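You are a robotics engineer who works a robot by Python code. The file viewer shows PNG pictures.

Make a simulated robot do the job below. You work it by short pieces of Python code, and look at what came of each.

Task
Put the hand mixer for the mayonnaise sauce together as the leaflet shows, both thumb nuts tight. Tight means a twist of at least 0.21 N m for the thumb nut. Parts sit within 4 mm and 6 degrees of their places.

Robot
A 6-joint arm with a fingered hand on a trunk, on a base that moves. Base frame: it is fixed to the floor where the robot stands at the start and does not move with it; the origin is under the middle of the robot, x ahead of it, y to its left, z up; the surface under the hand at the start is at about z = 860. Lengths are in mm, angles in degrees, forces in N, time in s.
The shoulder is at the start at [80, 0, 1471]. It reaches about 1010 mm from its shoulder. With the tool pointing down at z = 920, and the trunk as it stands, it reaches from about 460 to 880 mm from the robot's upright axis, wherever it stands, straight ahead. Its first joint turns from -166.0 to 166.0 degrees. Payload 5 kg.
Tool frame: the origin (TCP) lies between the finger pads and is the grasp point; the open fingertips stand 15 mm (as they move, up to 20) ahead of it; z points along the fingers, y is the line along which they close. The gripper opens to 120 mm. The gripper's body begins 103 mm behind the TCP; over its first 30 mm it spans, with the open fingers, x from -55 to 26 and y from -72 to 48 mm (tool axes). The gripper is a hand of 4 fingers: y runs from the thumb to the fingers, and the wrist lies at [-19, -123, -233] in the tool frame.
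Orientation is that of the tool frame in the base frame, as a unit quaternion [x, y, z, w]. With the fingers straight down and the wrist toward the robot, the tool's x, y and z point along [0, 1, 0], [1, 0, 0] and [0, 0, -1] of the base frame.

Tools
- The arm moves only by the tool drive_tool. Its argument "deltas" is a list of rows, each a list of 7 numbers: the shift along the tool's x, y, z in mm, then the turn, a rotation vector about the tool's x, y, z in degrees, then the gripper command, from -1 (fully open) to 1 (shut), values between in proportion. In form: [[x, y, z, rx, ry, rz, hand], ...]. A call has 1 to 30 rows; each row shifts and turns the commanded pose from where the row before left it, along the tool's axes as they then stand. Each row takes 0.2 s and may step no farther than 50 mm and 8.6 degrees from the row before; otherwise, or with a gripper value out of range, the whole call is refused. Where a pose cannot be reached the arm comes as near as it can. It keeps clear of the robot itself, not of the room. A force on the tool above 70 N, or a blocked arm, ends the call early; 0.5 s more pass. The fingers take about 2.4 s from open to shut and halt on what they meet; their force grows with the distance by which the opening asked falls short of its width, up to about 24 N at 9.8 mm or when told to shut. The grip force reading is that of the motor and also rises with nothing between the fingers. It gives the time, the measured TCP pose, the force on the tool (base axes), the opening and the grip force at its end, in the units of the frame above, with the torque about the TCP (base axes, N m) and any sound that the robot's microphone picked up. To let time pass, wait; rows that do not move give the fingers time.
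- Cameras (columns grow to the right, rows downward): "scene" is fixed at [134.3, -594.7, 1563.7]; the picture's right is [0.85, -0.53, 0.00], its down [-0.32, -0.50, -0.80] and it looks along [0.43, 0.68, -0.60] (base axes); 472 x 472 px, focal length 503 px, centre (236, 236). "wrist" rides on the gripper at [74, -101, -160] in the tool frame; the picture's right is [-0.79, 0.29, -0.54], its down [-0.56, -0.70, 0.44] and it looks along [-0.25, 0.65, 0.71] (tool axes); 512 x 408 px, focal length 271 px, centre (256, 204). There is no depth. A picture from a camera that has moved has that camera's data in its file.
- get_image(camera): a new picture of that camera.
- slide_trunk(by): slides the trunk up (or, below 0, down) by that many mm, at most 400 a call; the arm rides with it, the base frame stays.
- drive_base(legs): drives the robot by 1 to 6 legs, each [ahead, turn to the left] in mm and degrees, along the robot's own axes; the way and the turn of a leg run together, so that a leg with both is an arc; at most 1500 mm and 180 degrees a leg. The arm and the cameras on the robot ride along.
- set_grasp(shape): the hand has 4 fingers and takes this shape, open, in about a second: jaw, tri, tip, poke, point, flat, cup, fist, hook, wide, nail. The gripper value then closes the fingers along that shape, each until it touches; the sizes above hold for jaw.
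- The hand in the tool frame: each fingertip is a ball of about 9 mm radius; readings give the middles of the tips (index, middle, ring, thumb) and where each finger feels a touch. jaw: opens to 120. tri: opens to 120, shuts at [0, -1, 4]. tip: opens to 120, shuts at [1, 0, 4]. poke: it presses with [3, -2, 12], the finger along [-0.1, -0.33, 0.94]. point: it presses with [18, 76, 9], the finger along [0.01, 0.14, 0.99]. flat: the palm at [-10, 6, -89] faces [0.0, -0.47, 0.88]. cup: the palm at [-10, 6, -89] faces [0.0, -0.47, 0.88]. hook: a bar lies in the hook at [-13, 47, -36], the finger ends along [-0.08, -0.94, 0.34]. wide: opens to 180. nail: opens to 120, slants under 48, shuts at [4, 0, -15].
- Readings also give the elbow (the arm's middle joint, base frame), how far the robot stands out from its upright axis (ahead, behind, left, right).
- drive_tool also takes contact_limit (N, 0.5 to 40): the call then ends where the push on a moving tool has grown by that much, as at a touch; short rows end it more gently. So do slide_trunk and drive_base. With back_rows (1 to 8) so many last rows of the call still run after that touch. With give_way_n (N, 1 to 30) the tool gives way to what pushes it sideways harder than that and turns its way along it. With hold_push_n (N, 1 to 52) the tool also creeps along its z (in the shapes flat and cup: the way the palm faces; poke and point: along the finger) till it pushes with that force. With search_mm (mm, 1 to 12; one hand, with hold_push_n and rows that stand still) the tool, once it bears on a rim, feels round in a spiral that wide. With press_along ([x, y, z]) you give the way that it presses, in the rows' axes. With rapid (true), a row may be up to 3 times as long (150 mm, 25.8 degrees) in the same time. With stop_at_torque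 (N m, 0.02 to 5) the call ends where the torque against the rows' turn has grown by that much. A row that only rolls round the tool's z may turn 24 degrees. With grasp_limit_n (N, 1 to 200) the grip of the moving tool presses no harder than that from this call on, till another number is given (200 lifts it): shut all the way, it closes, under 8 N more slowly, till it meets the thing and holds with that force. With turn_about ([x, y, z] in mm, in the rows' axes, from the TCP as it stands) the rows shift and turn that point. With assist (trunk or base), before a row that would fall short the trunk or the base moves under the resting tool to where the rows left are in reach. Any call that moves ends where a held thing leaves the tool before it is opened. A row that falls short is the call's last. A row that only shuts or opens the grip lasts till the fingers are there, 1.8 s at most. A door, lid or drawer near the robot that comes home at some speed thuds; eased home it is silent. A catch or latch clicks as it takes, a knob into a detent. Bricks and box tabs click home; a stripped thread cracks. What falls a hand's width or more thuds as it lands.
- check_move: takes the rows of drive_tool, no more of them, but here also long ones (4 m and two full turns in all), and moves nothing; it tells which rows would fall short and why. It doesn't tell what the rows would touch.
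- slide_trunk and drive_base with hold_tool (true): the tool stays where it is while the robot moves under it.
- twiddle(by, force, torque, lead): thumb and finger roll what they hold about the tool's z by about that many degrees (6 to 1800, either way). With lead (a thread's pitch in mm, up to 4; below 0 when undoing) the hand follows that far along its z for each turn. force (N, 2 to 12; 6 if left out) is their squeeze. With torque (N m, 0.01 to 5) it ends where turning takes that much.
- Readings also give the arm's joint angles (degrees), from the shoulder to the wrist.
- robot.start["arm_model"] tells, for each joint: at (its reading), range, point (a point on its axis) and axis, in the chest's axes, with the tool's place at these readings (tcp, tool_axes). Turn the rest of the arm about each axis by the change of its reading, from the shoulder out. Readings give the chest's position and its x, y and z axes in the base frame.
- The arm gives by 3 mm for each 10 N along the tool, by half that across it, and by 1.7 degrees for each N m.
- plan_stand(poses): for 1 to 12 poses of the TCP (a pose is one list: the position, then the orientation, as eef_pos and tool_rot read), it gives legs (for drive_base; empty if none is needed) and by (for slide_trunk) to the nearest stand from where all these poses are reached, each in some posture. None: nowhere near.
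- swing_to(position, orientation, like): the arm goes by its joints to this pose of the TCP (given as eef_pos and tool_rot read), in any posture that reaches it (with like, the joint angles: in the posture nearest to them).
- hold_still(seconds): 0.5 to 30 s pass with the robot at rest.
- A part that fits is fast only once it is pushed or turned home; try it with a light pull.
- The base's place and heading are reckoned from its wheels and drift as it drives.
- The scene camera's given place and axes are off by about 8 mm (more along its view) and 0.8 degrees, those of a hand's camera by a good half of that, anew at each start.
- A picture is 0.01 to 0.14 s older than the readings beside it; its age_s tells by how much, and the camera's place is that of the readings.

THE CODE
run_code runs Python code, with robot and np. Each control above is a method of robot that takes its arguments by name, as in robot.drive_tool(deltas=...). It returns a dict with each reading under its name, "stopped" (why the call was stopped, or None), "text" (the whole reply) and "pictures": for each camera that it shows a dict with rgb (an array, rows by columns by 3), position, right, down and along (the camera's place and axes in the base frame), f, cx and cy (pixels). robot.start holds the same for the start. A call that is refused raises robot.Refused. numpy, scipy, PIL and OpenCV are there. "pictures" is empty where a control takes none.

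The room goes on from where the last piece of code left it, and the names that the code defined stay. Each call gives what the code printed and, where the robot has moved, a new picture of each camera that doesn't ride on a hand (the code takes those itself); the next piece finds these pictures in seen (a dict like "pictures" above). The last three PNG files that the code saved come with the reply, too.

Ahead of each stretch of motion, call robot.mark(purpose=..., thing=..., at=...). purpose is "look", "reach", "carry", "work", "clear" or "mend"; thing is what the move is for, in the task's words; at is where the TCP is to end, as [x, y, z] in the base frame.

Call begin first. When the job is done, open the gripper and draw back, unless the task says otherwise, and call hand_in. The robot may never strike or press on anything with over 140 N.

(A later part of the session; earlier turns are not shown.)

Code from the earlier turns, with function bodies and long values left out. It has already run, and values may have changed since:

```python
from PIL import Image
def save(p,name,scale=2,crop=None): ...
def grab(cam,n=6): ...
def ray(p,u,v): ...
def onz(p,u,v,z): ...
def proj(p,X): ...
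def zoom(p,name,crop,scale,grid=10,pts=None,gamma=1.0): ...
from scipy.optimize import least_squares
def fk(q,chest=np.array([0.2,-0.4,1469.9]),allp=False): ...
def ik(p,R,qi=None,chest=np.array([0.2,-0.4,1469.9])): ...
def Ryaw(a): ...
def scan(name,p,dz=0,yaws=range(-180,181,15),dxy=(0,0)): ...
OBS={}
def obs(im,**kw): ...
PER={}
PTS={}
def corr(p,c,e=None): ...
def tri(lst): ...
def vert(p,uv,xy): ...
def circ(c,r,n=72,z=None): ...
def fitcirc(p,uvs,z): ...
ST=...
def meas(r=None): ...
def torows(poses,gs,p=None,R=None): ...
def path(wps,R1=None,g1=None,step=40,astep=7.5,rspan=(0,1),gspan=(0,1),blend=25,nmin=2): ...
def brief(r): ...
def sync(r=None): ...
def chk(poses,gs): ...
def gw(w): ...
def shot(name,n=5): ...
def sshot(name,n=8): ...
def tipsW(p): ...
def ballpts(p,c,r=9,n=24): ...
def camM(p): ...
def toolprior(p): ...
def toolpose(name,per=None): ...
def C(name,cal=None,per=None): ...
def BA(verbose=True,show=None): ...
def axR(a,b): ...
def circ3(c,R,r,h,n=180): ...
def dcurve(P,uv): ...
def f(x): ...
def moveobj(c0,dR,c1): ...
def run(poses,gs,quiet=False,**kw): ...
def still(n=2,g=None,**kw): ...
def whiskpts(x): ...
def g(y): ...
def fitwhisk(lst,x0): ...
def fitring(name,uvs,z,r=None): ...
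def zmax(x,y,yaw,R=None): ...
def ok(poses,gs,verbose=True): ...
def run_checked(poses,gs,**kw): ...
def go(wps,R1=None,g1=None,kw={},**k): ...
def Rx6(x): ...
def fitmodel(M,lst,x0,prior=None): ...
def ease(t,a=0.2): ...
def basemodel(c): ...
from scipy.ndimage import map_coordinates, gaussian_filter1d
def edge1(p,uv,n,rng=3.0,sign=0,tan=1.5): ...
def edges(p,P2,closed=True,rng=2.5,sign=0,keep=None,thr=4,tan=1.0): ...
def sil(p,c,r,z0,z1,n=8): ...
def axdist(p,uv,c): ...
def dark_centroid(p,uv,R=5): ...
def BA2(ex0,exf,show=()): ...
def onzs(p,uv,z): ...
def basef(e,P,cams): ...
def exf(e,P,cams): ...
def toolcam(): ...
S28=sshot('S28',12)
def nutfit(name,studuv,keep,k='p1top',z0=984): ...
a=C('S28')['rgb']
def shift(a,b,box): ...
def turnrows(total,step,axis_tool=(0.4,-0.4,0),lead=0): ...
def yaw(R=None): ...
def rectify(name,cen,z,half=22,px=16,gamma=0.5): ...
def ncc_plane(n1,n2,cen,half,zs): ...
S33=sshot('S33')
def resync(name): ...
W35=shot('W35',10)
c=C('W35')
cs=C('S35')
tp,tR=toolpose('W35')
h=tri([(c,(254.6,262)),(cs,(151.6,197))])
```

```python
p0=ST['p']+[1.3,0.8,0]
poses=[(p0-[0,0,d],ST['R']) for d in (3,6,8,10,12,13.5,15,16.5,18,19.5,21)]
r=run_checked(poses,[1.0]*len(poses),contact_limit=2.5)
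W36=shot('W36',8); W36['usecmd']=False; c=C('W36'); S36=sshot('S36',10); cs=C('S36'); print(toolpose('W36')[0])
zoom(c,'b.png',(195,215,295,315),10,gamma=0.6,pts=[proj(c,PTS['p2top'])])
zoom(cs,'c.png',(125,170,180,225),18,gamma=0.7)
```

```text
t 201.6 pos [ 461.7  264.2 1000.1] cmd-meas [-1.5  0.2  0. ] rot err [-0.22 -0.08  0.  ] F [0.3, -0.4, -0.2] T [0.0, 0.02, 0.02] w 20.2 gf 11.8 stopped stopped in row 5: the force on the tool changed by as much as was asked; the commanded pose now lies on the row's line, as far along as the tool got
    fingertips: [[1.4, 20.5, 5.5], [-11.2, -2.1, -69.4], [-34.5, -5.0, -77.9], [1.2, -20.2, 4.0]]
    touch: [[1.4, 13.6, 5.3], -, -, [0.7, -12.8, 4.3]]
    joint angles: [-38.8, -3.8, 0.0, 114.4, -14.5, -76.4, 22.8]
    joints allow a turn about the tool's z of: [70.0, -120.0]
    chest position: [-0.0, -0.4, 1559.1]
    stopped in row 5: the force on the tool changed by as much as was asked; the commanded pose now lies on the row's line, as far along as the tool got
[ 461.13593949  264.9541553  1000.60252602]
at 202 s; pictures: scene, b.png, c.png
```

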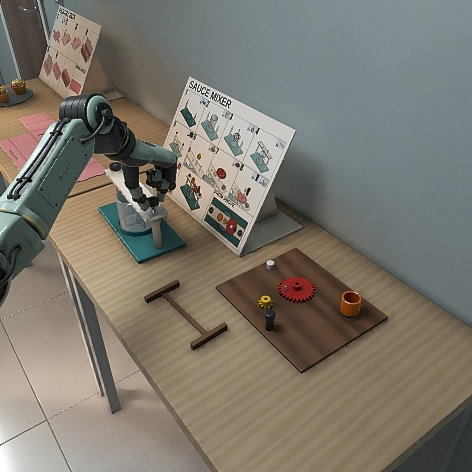

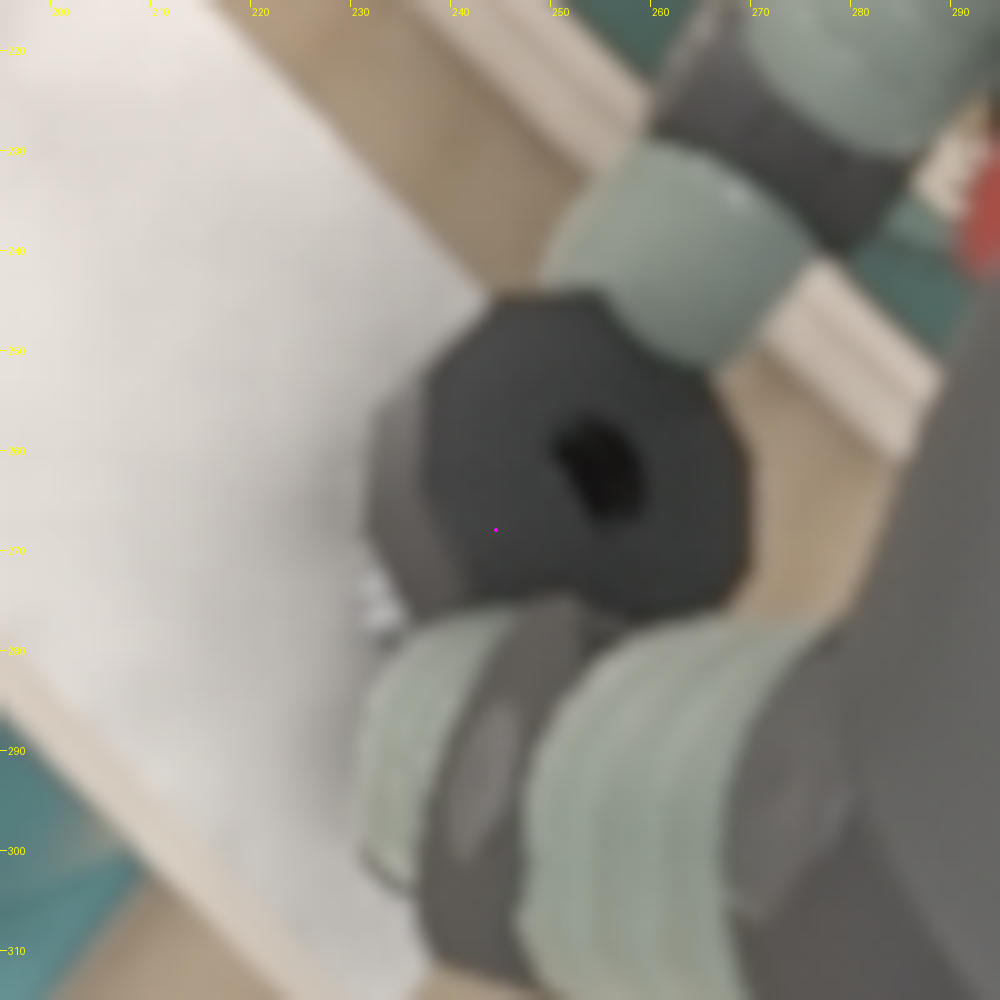

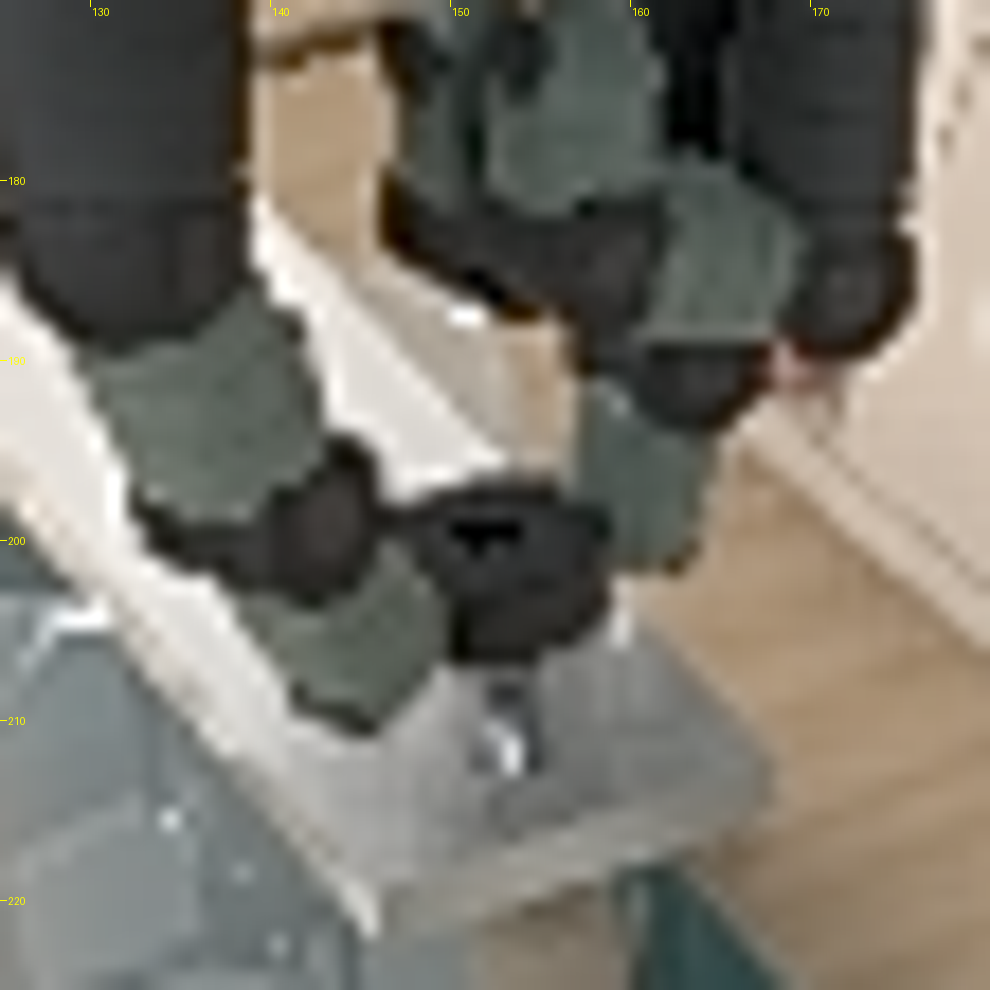

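```python
def track(ref,new,k,half=9,uv=None):
    """find point k of picture ref in picture new by a planar-patch warp"""
    a=C(ref); b=C(new); X=PTS[k]; u0=np.array(OBS[(ref,k)][:2] if uv is None else uv,float); up=proj(b,onz(a,*u0,X[2]))
    g=np.arange(-half,half+1); UU=np.stack(np.meshgrid(up[0]+g,up[1]+g),-1).reshape(-1,2)
    ur=proj(a,onzs(b,UU,X[2]))-0.5
    T=np.stack([map_coordinates(a['rgb'][:,:,ch],[ur[:,1],ur[:,0]],order=1,mode='nearest') for ch in range(3)],1); T=(T-T.mean(0)); T/=np.linalg.norm(T)
    def cost(d):
        q=UU+d-0.5; I=np.stack([map_coordinates(b['rgb'][:,:,ch],[q[:,1],q[:,0]],order=1,mode='nearest') for ch in range(3)],1); I=I-I.mean(0); return (I/np.linalg.norm(I)-T).ravel()
    best=min([np.array([x,y],float) for x in range(-4,5) for y in range(-4,5)],key=lambda d:(cost(d)**2).sum())
    r=least_squares(cost,best+0.01,diff_step=None,x_scale=1); return up+r.x,1-r.cost,r.x
def autotrack(ref,new,keys,thr=0.85,half=8,sig=0.5):
    for k in keys:
        u=proj(C(new),PTS[k])
        if not(8<u[0]<504 and 8<u[1]<400): continue
        uv,cc,d=track(ref,new,k,half); print(k,uv.round(1),round(cc,2),d.round(1),end=' | ')
        if cc>thr: OBS[(new,k)]=(*uv,sig)
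    print()
autotrack('W35','W36',['p1top','lfBL','wt3','ax','fh','pinion','gpin','ghub','lfTR'])
r=BA(show=['p2top','p2sh','ax']); print(PER['W36'].round(2))
c=C('W36'); tp,tR=toolpose('W36'); print(tp)
def nutcentre(name,z):
    c=C(name); tp,tR=toolpose(name); h=onz(c,254.5,262,z); print('hole',h.round(2))
    E=edges(c,proj(c,circ(h,14.3,60)),rng=2.5,sign=1,keep=lambda q:(q[0]>266 and 255<q[1]<275) or (q[1]<252 and 238<q[0]<249),thr=3)
    x=least_squares(lambda x:np.linalg.norm(onzs(c,E,z)[:,:2]-x,axis=1)-14.35,h[:2]).x; print('outline',x.round(2)); return E
for z in (999.5,1000.5): E=nutcentre('W36',z)
zoom(c,'b.png',(220,235,280,295),16,gamma=0.5,pts=np.vstack([proj(c,circ(PTS['p2top'],4,16,z=z)) for z in (970,985,999.8)]+[E]))
cs=C('S36'); zoom(cs,'c.png',(140,190,166,218),36,gamma=0.5,pts=np.vstack([proj(cs,circ(PTS['p2top'],rr,24,z=z)) for z,rr in ((970,4),(999.8,4),(999.8,14.4),(991.5,14.4))]))
```

```text
p1top [31.9 46.8] 0.99 [1.7 0.8] | lfBL [85.1 68.9] 0.97 [ 1.3 -0.3] | wt3 [145.2 160.9] 1.0 [1.2 0.4] | ax [195.8 203. ] 0.98 [0.9 0.5] | fh [101.8 135.3] 0.99 [1.2 0.5] | pinion [389.5 387.2] 1.0 [-0.1  0.1] | gpin [395.9 351.1] 0.94 [0.1 0.3] | ghub [398. 338.] 0.98 [-0.2  0.2] | lfTR [501.6 131.1] 1.0 [-0.7  0.4] | 
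cal s [-0.07 -5.26 -3.5  -0.01 -0.43  1.28] w [ 0.35 -2.64  3.96 -0.13 -0.34  0.06] sd w [0.41 0.4  0.47 0.07 0.07 0.06]
ax [460.7 327.9 998.5] [0.5 0.4 0.8]
p2sh [460.2 267.8 962.3] [0.3 0.3 0.7]
p2top [460.6 267.5 985.5] [0.3 0.3 0.6]
rms 0.44 big []
tobs [ 0.4  0.9 -0.7 -0.  -0.4  0.6  0.  -0.1  0.2  0.1 -0.2 -0.2  0.1 -0.7]
[-0.51  0.45  0.19 -0.02 -0.08  0.05]
[ 460.62932051  265.40468383 1000.78861225]
hole [460.67 268.2  999.5 ]
outline [460.36 268.03]
hole [ 459.96  268.47 1000.5 ]
outline [459.51 268.27]
at 202 s; pictures: b.png, c.png
```

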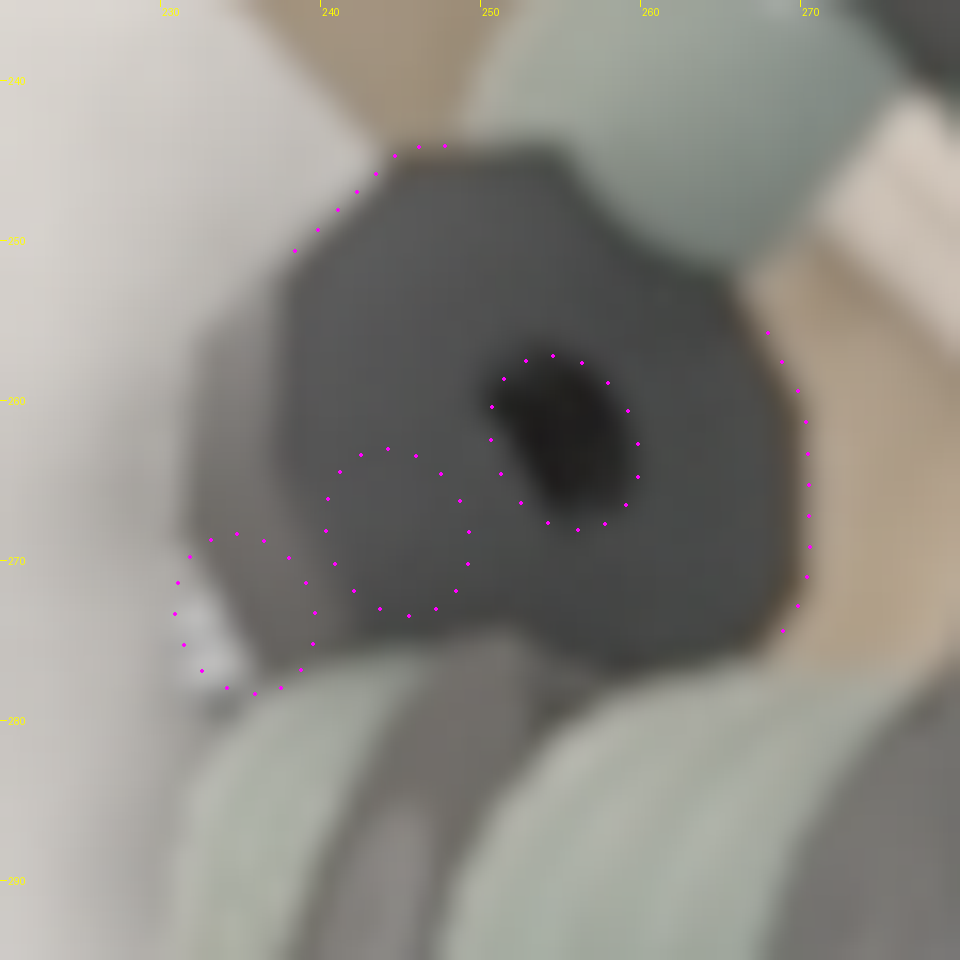

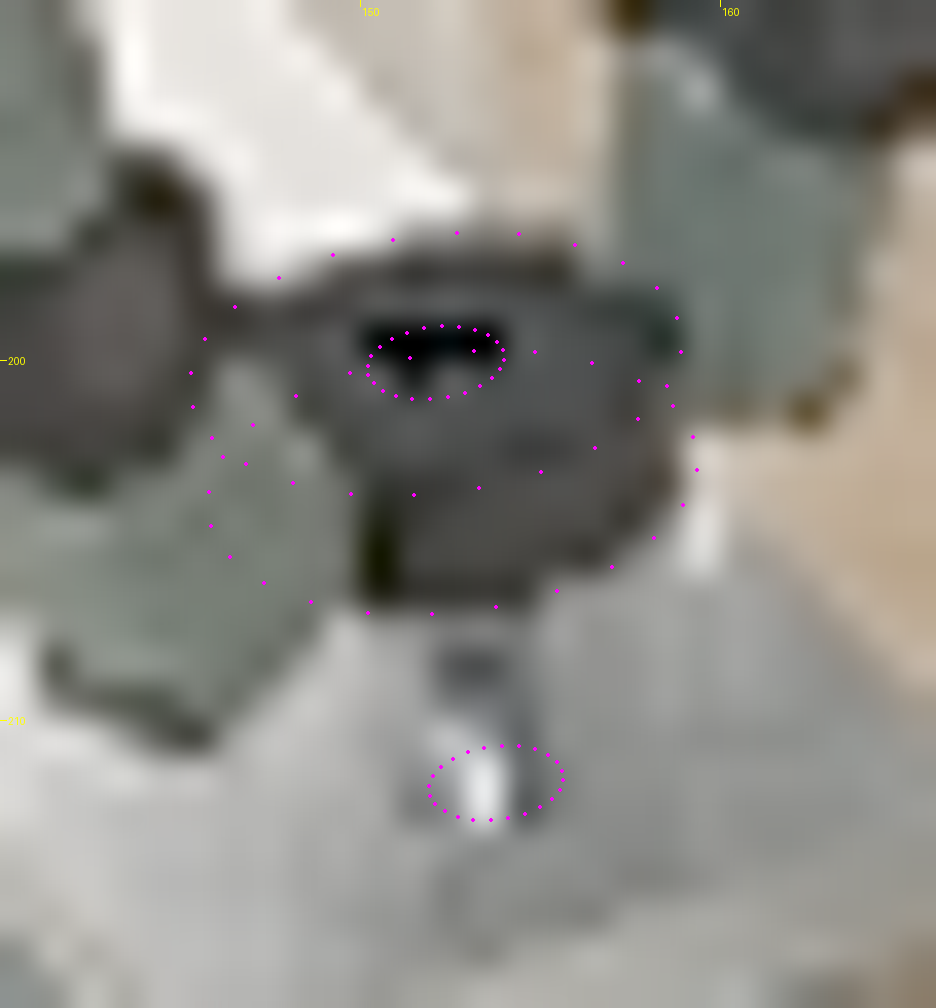

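```python
p0=ST['p']+[-0.5,-1.15,0.6]
poses=[(p0,ST['R'])]+[(p0-[0,0,d],ST['R']) for d in (0.3,1.5,3,4.5,6,7.5,9,10.5,12)]
r=run_checked(poses,[1.0]*len(poses),contact_limit=2.5)
W37=shot('W37',8); W37['usecmd']=False; c=C('W37'); S37=sshot('S37',10); cs=C('S37'); print(toolpose('W37')[0])
zoom(c,'b.png',(195,215,295,315),10,gamma=0.6,pts=[proj(c,PTS['p2top'])])
zoom(cs,'c.png',(125,170,180,225),18,gamma=0.7)
```

```text
t 203.9 pos [460.2 265.2 991.4] cmd-meas [-0.5 -1.9 -2.7] rot err [-0.08  0.1   0.16] F [0.1, -0.7, 0.6] T [0.03, -0.05, 0.0] w 21.0 gf 11.2 stopped None
    fingertips: [[1.4, 20.5, 5.5], [-11.2, -2.1, -69.4], [-34.5, -5.0, -77.9], [0.8, -21.6, 3.0]]
    touch: [[1.6, 14.5, 4.3], -, -, [0.3, -13.6, 3.4]]
    joint angles: [-38.8, -4.3, 0.0, 113.1, -14.6, -74.5, 23.3]
    joints allow a turn about the tool's z of: [70.0, -120.0]
    chest position: [-0.1, -0.4, 1559.2]
[460.20527017 265.30655636 991.63944674]
at 204 s; pictures: scene, b.png, c.png
```

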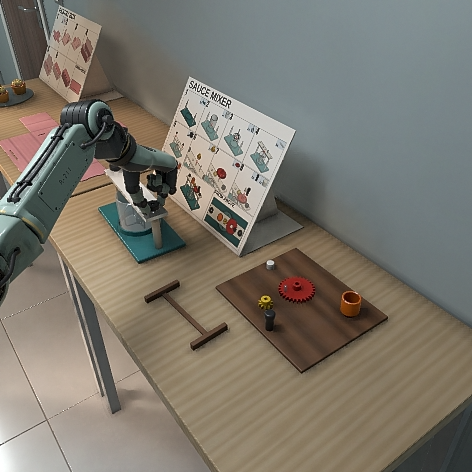

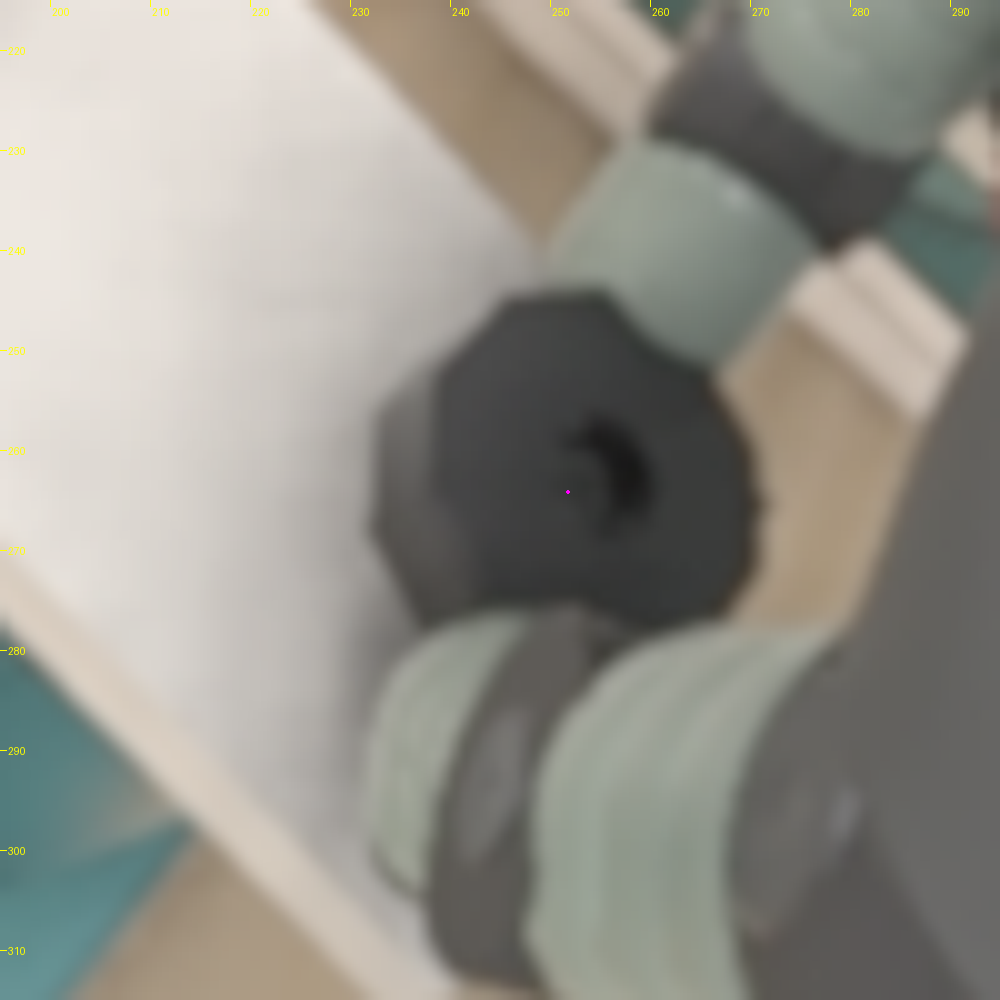

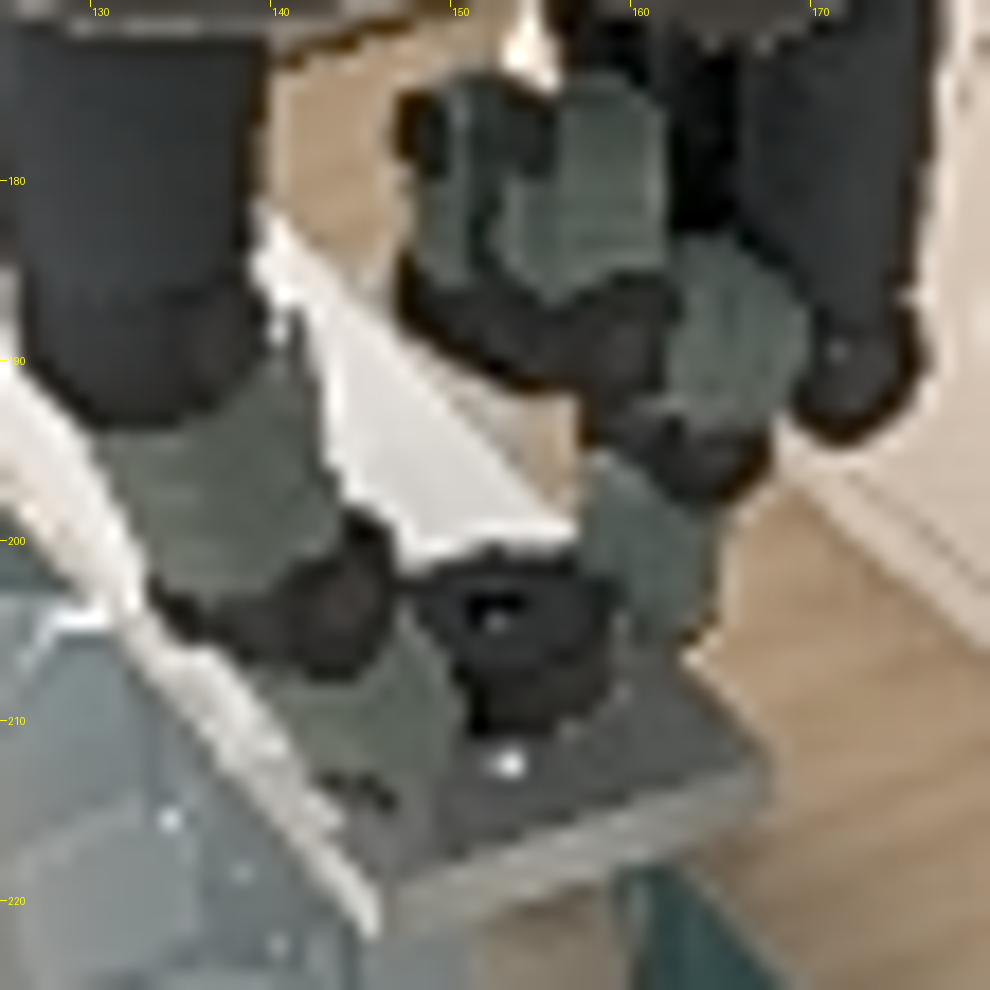

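```python
robot.mark(purpose='work',thing='thumb nut',at=[460,266,985])
r=robot.twiddle(by=1120,force=6,torque=0.12,lead=2.0); ST['last']=r; sync(); brief(r); print(yaw())
W38=shot('W38',8); W38['usecmd']=False; c=C('W38'); S38=sshot('S38',10); cs=C('S38'); print(toolpose('W38')[0])
zoom(c,'b.png',(195,215,295,315),10,gamma=0.6,pts=[proj(c,PTS['p2top'])])
zoom(cs,'c.png',(125,170,180,225),18,gamma=0.7)
```

```text
t 273.5 pos [461.4 263.6 984.9] cmd-meas [0. 0. 0.] rot err [0. 0. 0.] F [1.1, -0.1, 0.4] T [0.02, -0.01, -0.03] w 42.5 gf 0.1 stopped the twist at the wrist rose to the torque asked for
    fingertips: [[0.3, 32.0, 5.0], [-11.2, -5.0, -56.8], [-33.4, -7.9, -65.2], [-0.3, -31.9, 4.0]]
    joint angles: [-38.8, -4.4, 0.0, 112.5, -14.9, -74.1, 24.0]
    chest position: [0.3, -0.2, 1559.1]
    fingers rolled: 1111.0
    strokes: 30
    stopped: the twist at the wrist rose to the torque asked for
14.541460221022609
[460.89983212 264.3645719  985.49648243]
at 274 s; pictures: scene, b.png, c.png
```

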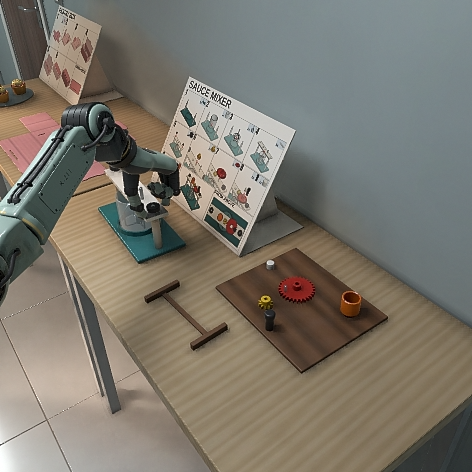

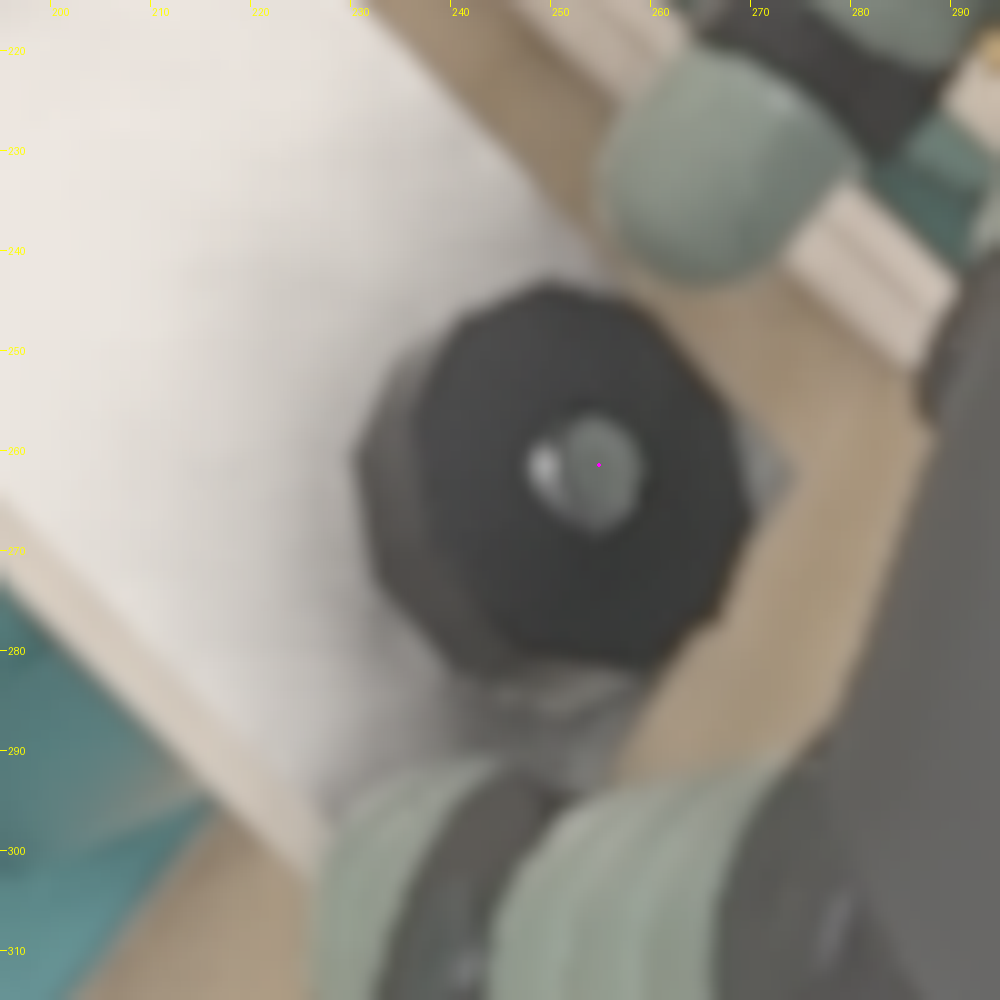

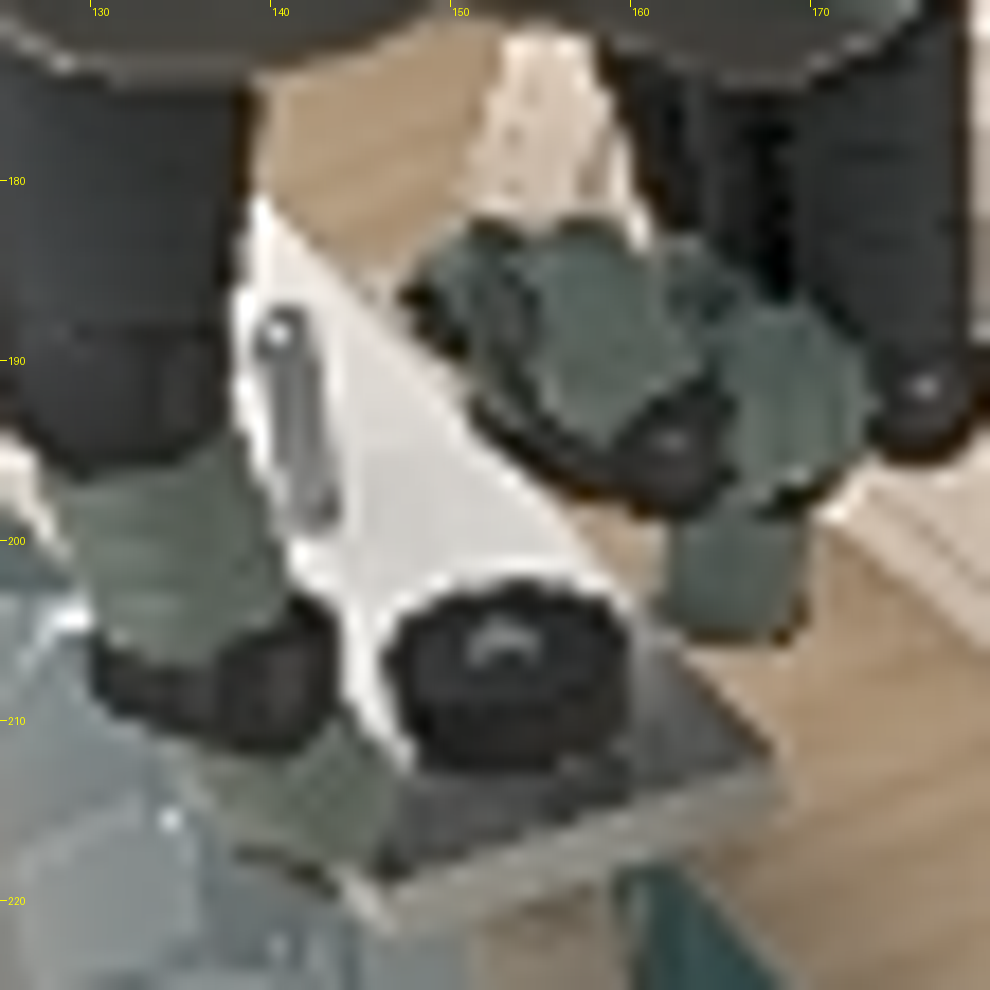

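```python
sT=onz(toolcam(),254.7,262.3,0.0); print(sT)
r=run_checked([(ST['p']+ST['R']@np.array([sT[0]-0.3,sT[1]+0.3,-0.8]),ST['R'])],[gw(38)],quiet=True)
r=still(2,1.0,grasp_limit_n=200)
if r['grip_force']<15: r=still(2,1.0)
poses=turnrows(60,2,axis_tool=(0.3,-0.3,0))
r=run_checked(poses,[1.0]*len(poses),stop_at_torque=0.26); print(yaw())
W39=shot('W39',8); W39['usecmd']=False; c=C('W39'); S39=sshot('S39',10); cs=C('S39')
print('base near',shift(a,S39['rgb'],(128,245,192,268)))
zoom(c,'b.png',(195,215,295,315),10,gamma=0.6,pts=[proj(c,PTS['p2top'])])
Image.fromarray(np.hstack([rectify('W38',(460.5,267.5),983.3,px=12),rectify('W39',(460.5,267.5),983.3,px=12)])).save('a.png')
```

```text
[ 3.03737597 -0.13908882  0.        ]
t 275.9 pos [461.1 266.  987.8] cmd-meas [-0.2  0.3 -2.1] rot err [0.   0.   0.32] F [2.8, -1.8, 0.6] T [-0.04, -0.06, -0.13] w 23.1 gf 23.5 stopped None
    mean force: [1.03, -0.87, 0.02]
    fingertips: [[2.4, 20.0, 4.7], [-11.1, -4.2, -65.4], [-32.8, -7.1, -74.4], [1.4, -21.1, 3.5]]
    touch: [[4.0, 15.0, 4.7], -, -, [-1.1, -14.6, 3.0]]
    joint angles: [-39.2, -4.3, 0.0, 112.4, -15.4, -74.3, 24.7]
    joints allow a turn about the tool's z of: [70.0, -120.0]
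    chest position: [0.6, -0.4, 1559.1]
t 279.8 pos [460.9 265.6 987.8] cmd-meas [-0.4  0.5 -2.1] rot err [  0.06   0.15 -39.78] F [0.0, -2.3, 1.4] T [0.01, -0.05, 0.2] w 21.7 gf 24.2 stopped stopped in row 12: the torque grew by the amount asked; the commanded pose is now the measured one
    fingertips: [[2.4, 19.4, 5.0], [-10.3, -2.9, -68.7], [-34.6, -3.8, -77.9], [-0.2, -20.7, 3.4]]
    touch: [[1.9, 14.4, 5.2], -, -, [-1.3, -14.2, 2.8]]
    joint angles: [-45.3, -1.4, 0.0, 109.4, -28.2, -83.3, 48.1]
    joints allow a turn about the tool's z of: [50.0, -140.0]
    chest position: [-0.1, -0.5, 1559.2]
    stopped in row 12: the torque grew by the amount asked; the commanded pose is now the measured one
-5.676248899962167
base near (array([0.53, 0.14], dtype=float32), 0.84)
at 280 s; pictures: scene, b.png, a.png
```

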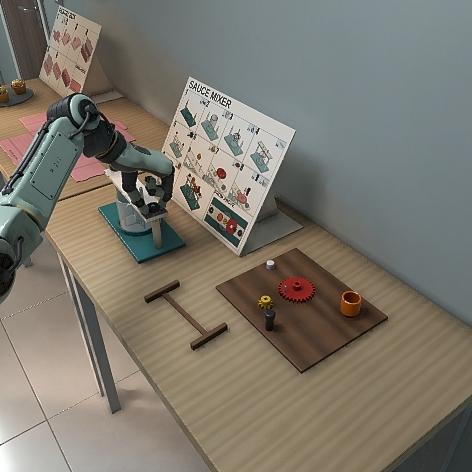

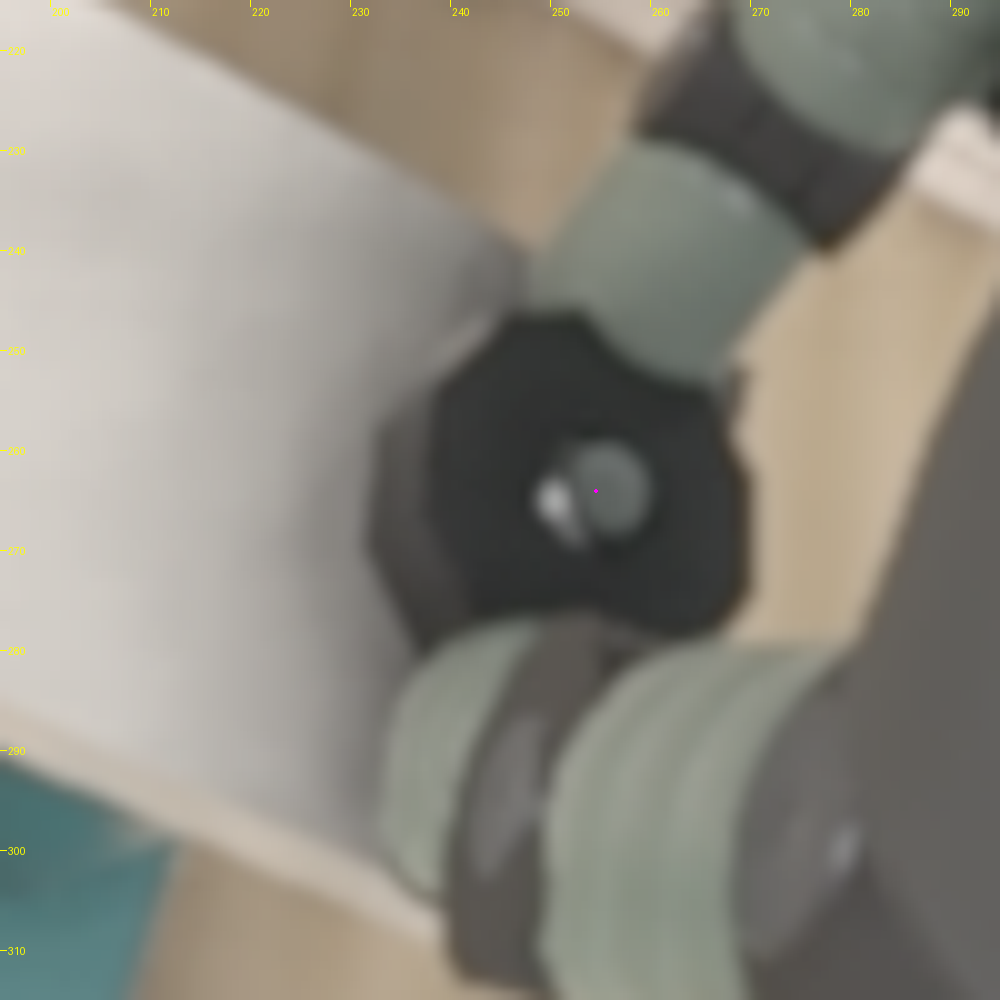

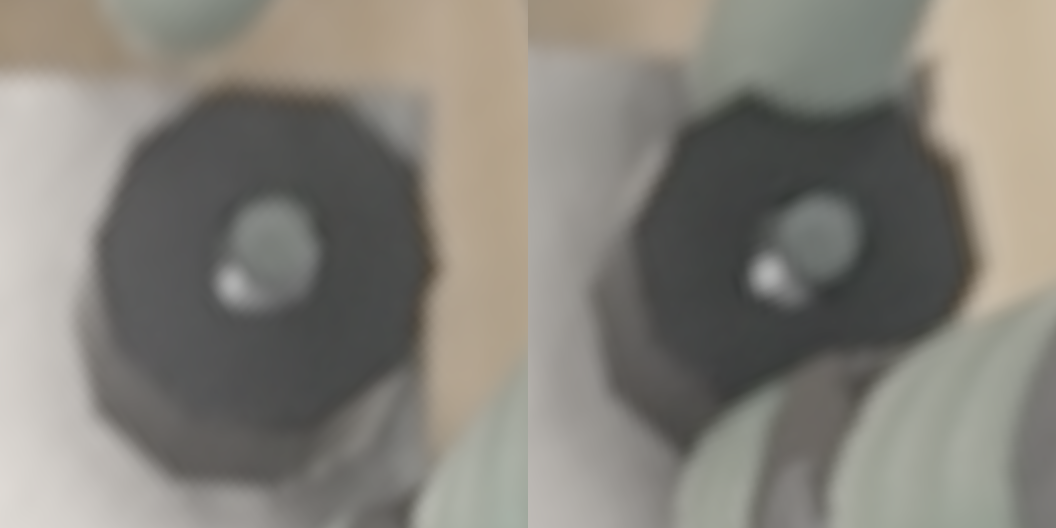

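```python
poses=turnrows(39,1.5,axis_tool=(1.2,-0.3,0))
r=run_checked(poses,[1.0]*len(poses),stop_at_torque=0.11); print(yaw())
W40=shot('W40',8); W40['usecmd']=False; c=C('W40'); S40=sshot('S40',10); cs=C('S40')
zoom(c,'b.png',(195,215,295,315),10,gamma=0.6,pts=[proj(c,PTS['p2top'])])
Image.fromarray(np.hstack([rectify('W39',(460.5,267.5),983.3,px=12),rectify('W40',(460.5,267.5),983.3,px=12)])).save('a.png')
```

```text
t 283.3 pos [461.2 264.7 986.9] cmd-meas [-1.1  1.1  0.9] rot err [  0.01   0.26 -29.72] F [-0.2, -2.0, -0.2] T [0.04, -0.03, 0.32] w 21.8 gf 24.7 stopped stopped in row 8: the torque grew by the amount asked; the commanded pose is now the measured one
    fingertips: [[2.6, 18.7, 5.0], [-10.3, -2.9, -68.7], [-34.6, -3.8, -77.9], [2.8, -20.6, 3.0]]
    touch: [[3.7, 12.8, 4.9], -, -, [3.0, -14.3, 3.3]]
    joint angles: [-47.4, 0.3, 0.0, 107.4, -32.5, -88.3, 57.7]
    joints allow a turn about the tool's z of: [40.0, -150.0]
    chest position: [0.2, -0.6, 1559.1]
    stopped in row 8: the torque grew by the amount asked; the commanded pose is now the measured one
-14.954110552987474
at 283 s; pictures: scene, b.png, a.png
```

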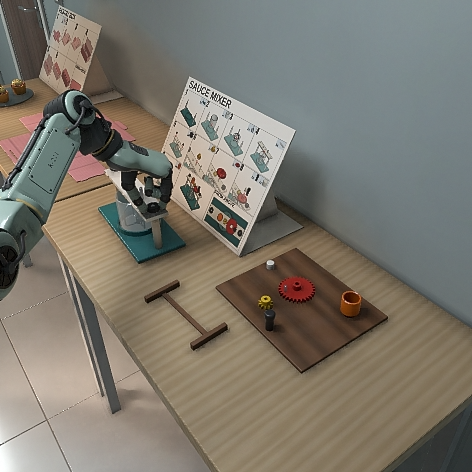

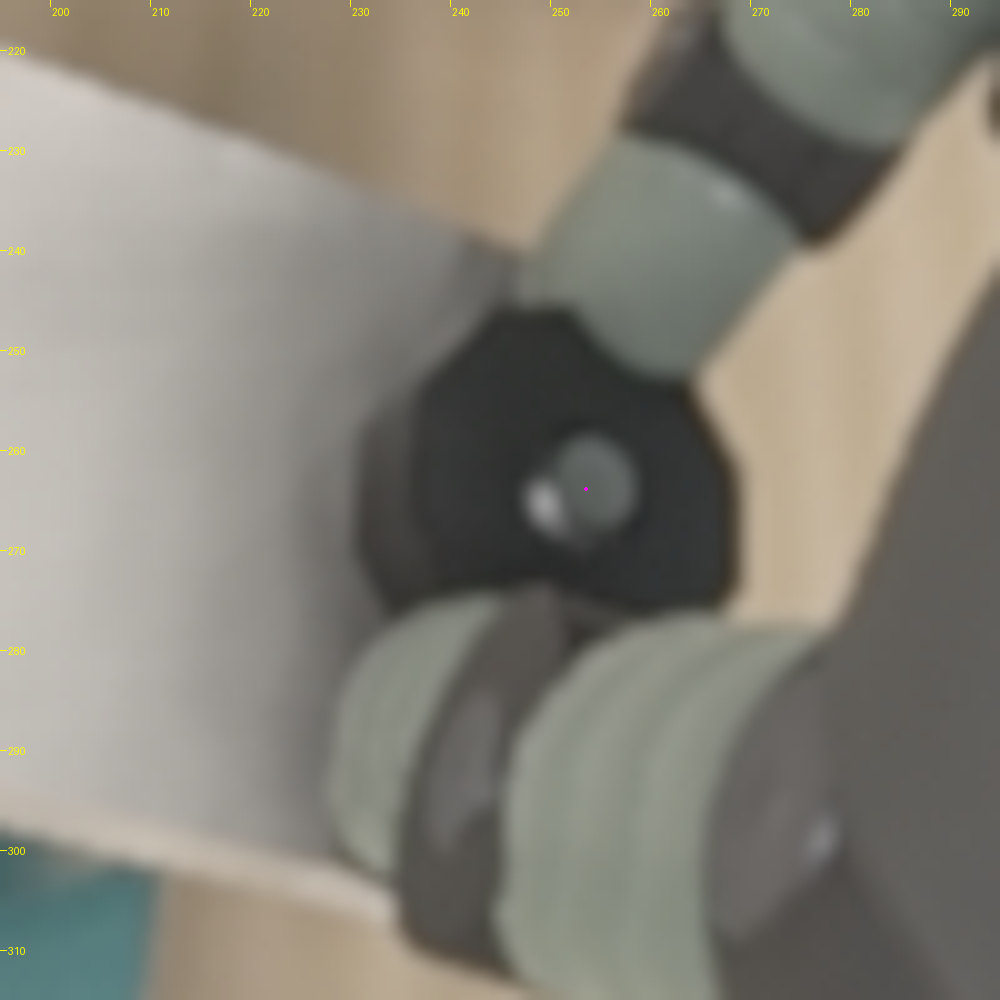

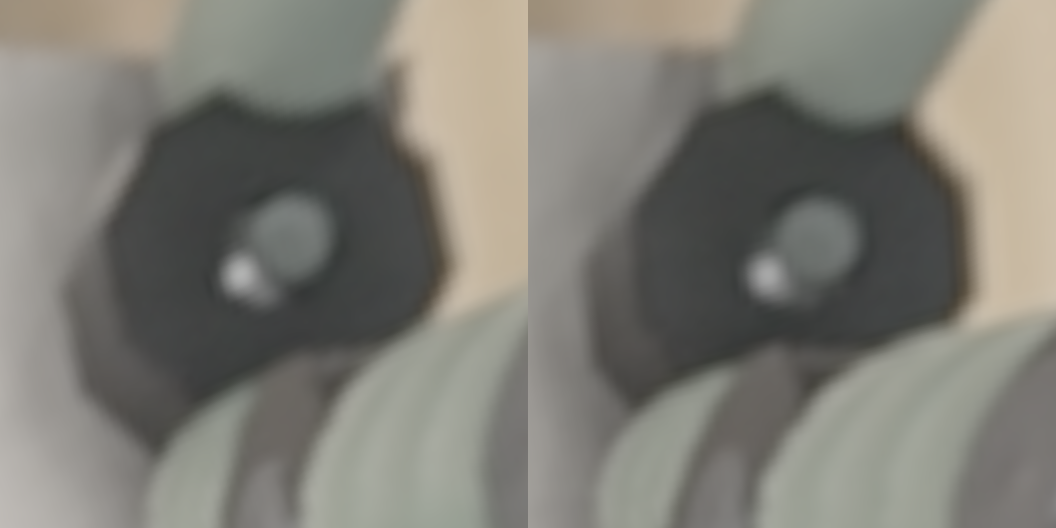

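```python
robot.mark(purpose='clear',thing='thumb nut',at=[461,265,1025])
r=run_checked([(ST['p']+[0,0,0.5],ST['R'])],[gw(44)],quiet=True); print(r['ft_torque'],r['gripper_width'])
pn=PTS['pinion']
robot.mark(purpose='reach',thing='yellow pinion',at=[557,-15,887])
r=go([ST['p']+[0,0,42],(545,40,965),(pn[0],pn[1],916)],Ryaw(-38),g1=gw(40),blend=30,rspan=(0.15,0.95))
W41=shot('W41',10); W41['usecmd']=False; c=C('W41'); S41=sshot('S41',10); cs=C('S41')
print('base near',shift(S28['rgb'],S41['rgb'],(128,245,192,268)))
autotrack('W33','W41',['pinion','ghub','gpin','hand','fun'],thr=0.8); 
zoom(c,'a.png',(0,0,512,408),2.4,grid=20,pts=proj(c,np.array([PTS[k] for k in ('cap','ghub','gpin','pinion','hand','fun','tr1','lfBR')])))
zoom(c,'b.png',(200,230,290,320),11,gamma=0.8,pts=proj(c,circ(pn,9.4,30)))
zoom(cs,'c.png',(95,150,195,270),9)
```

```text
[-0.02, 0.0, -0.04] 43.4
t 287.8 pos [555.  -16.2 915.4] cmd-meas [1.8 0.7 0.6] rot err [-0.15  0.05  0.05] F [0.6, 0.1, -0.2] T [0.0, -0.01, 0.0] w 40.4 gf 0.1 stopped None
    fingertips: [[1.4, 30.5, 5.0], [-11.5, -4.5, -55.6], [-33.2, -7.8, -66.5], [0.0, -30.1, 3.4]]
    joint angles: [-6.8, -1.8, 0.0, 97.8, -26.7, -69.9, 48.4]
    joints allow a turn about the tool's z of: [100.0, -210.0]
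    chest position: [0.4, -0.4, 1559.1]
base near (array([ 0.23, -0.01], dtype=float32), 0.947)
pinion [236.7 272.3] 0.91 [-0.4 -0.6] | ghub [218.8 187.7] 0.95 [ 0.1 -0.6] | gpin [221.1 212.2] 0.64 [-0.4 -0.7] | hand [308.5 280.4] 0.06 [ -3.6 -11.3] | fun [302.5 148.3] 0.95 [ 0.3 -0.4] |
at 288 s; pictures: scene, a.png, b.png, c.png
```

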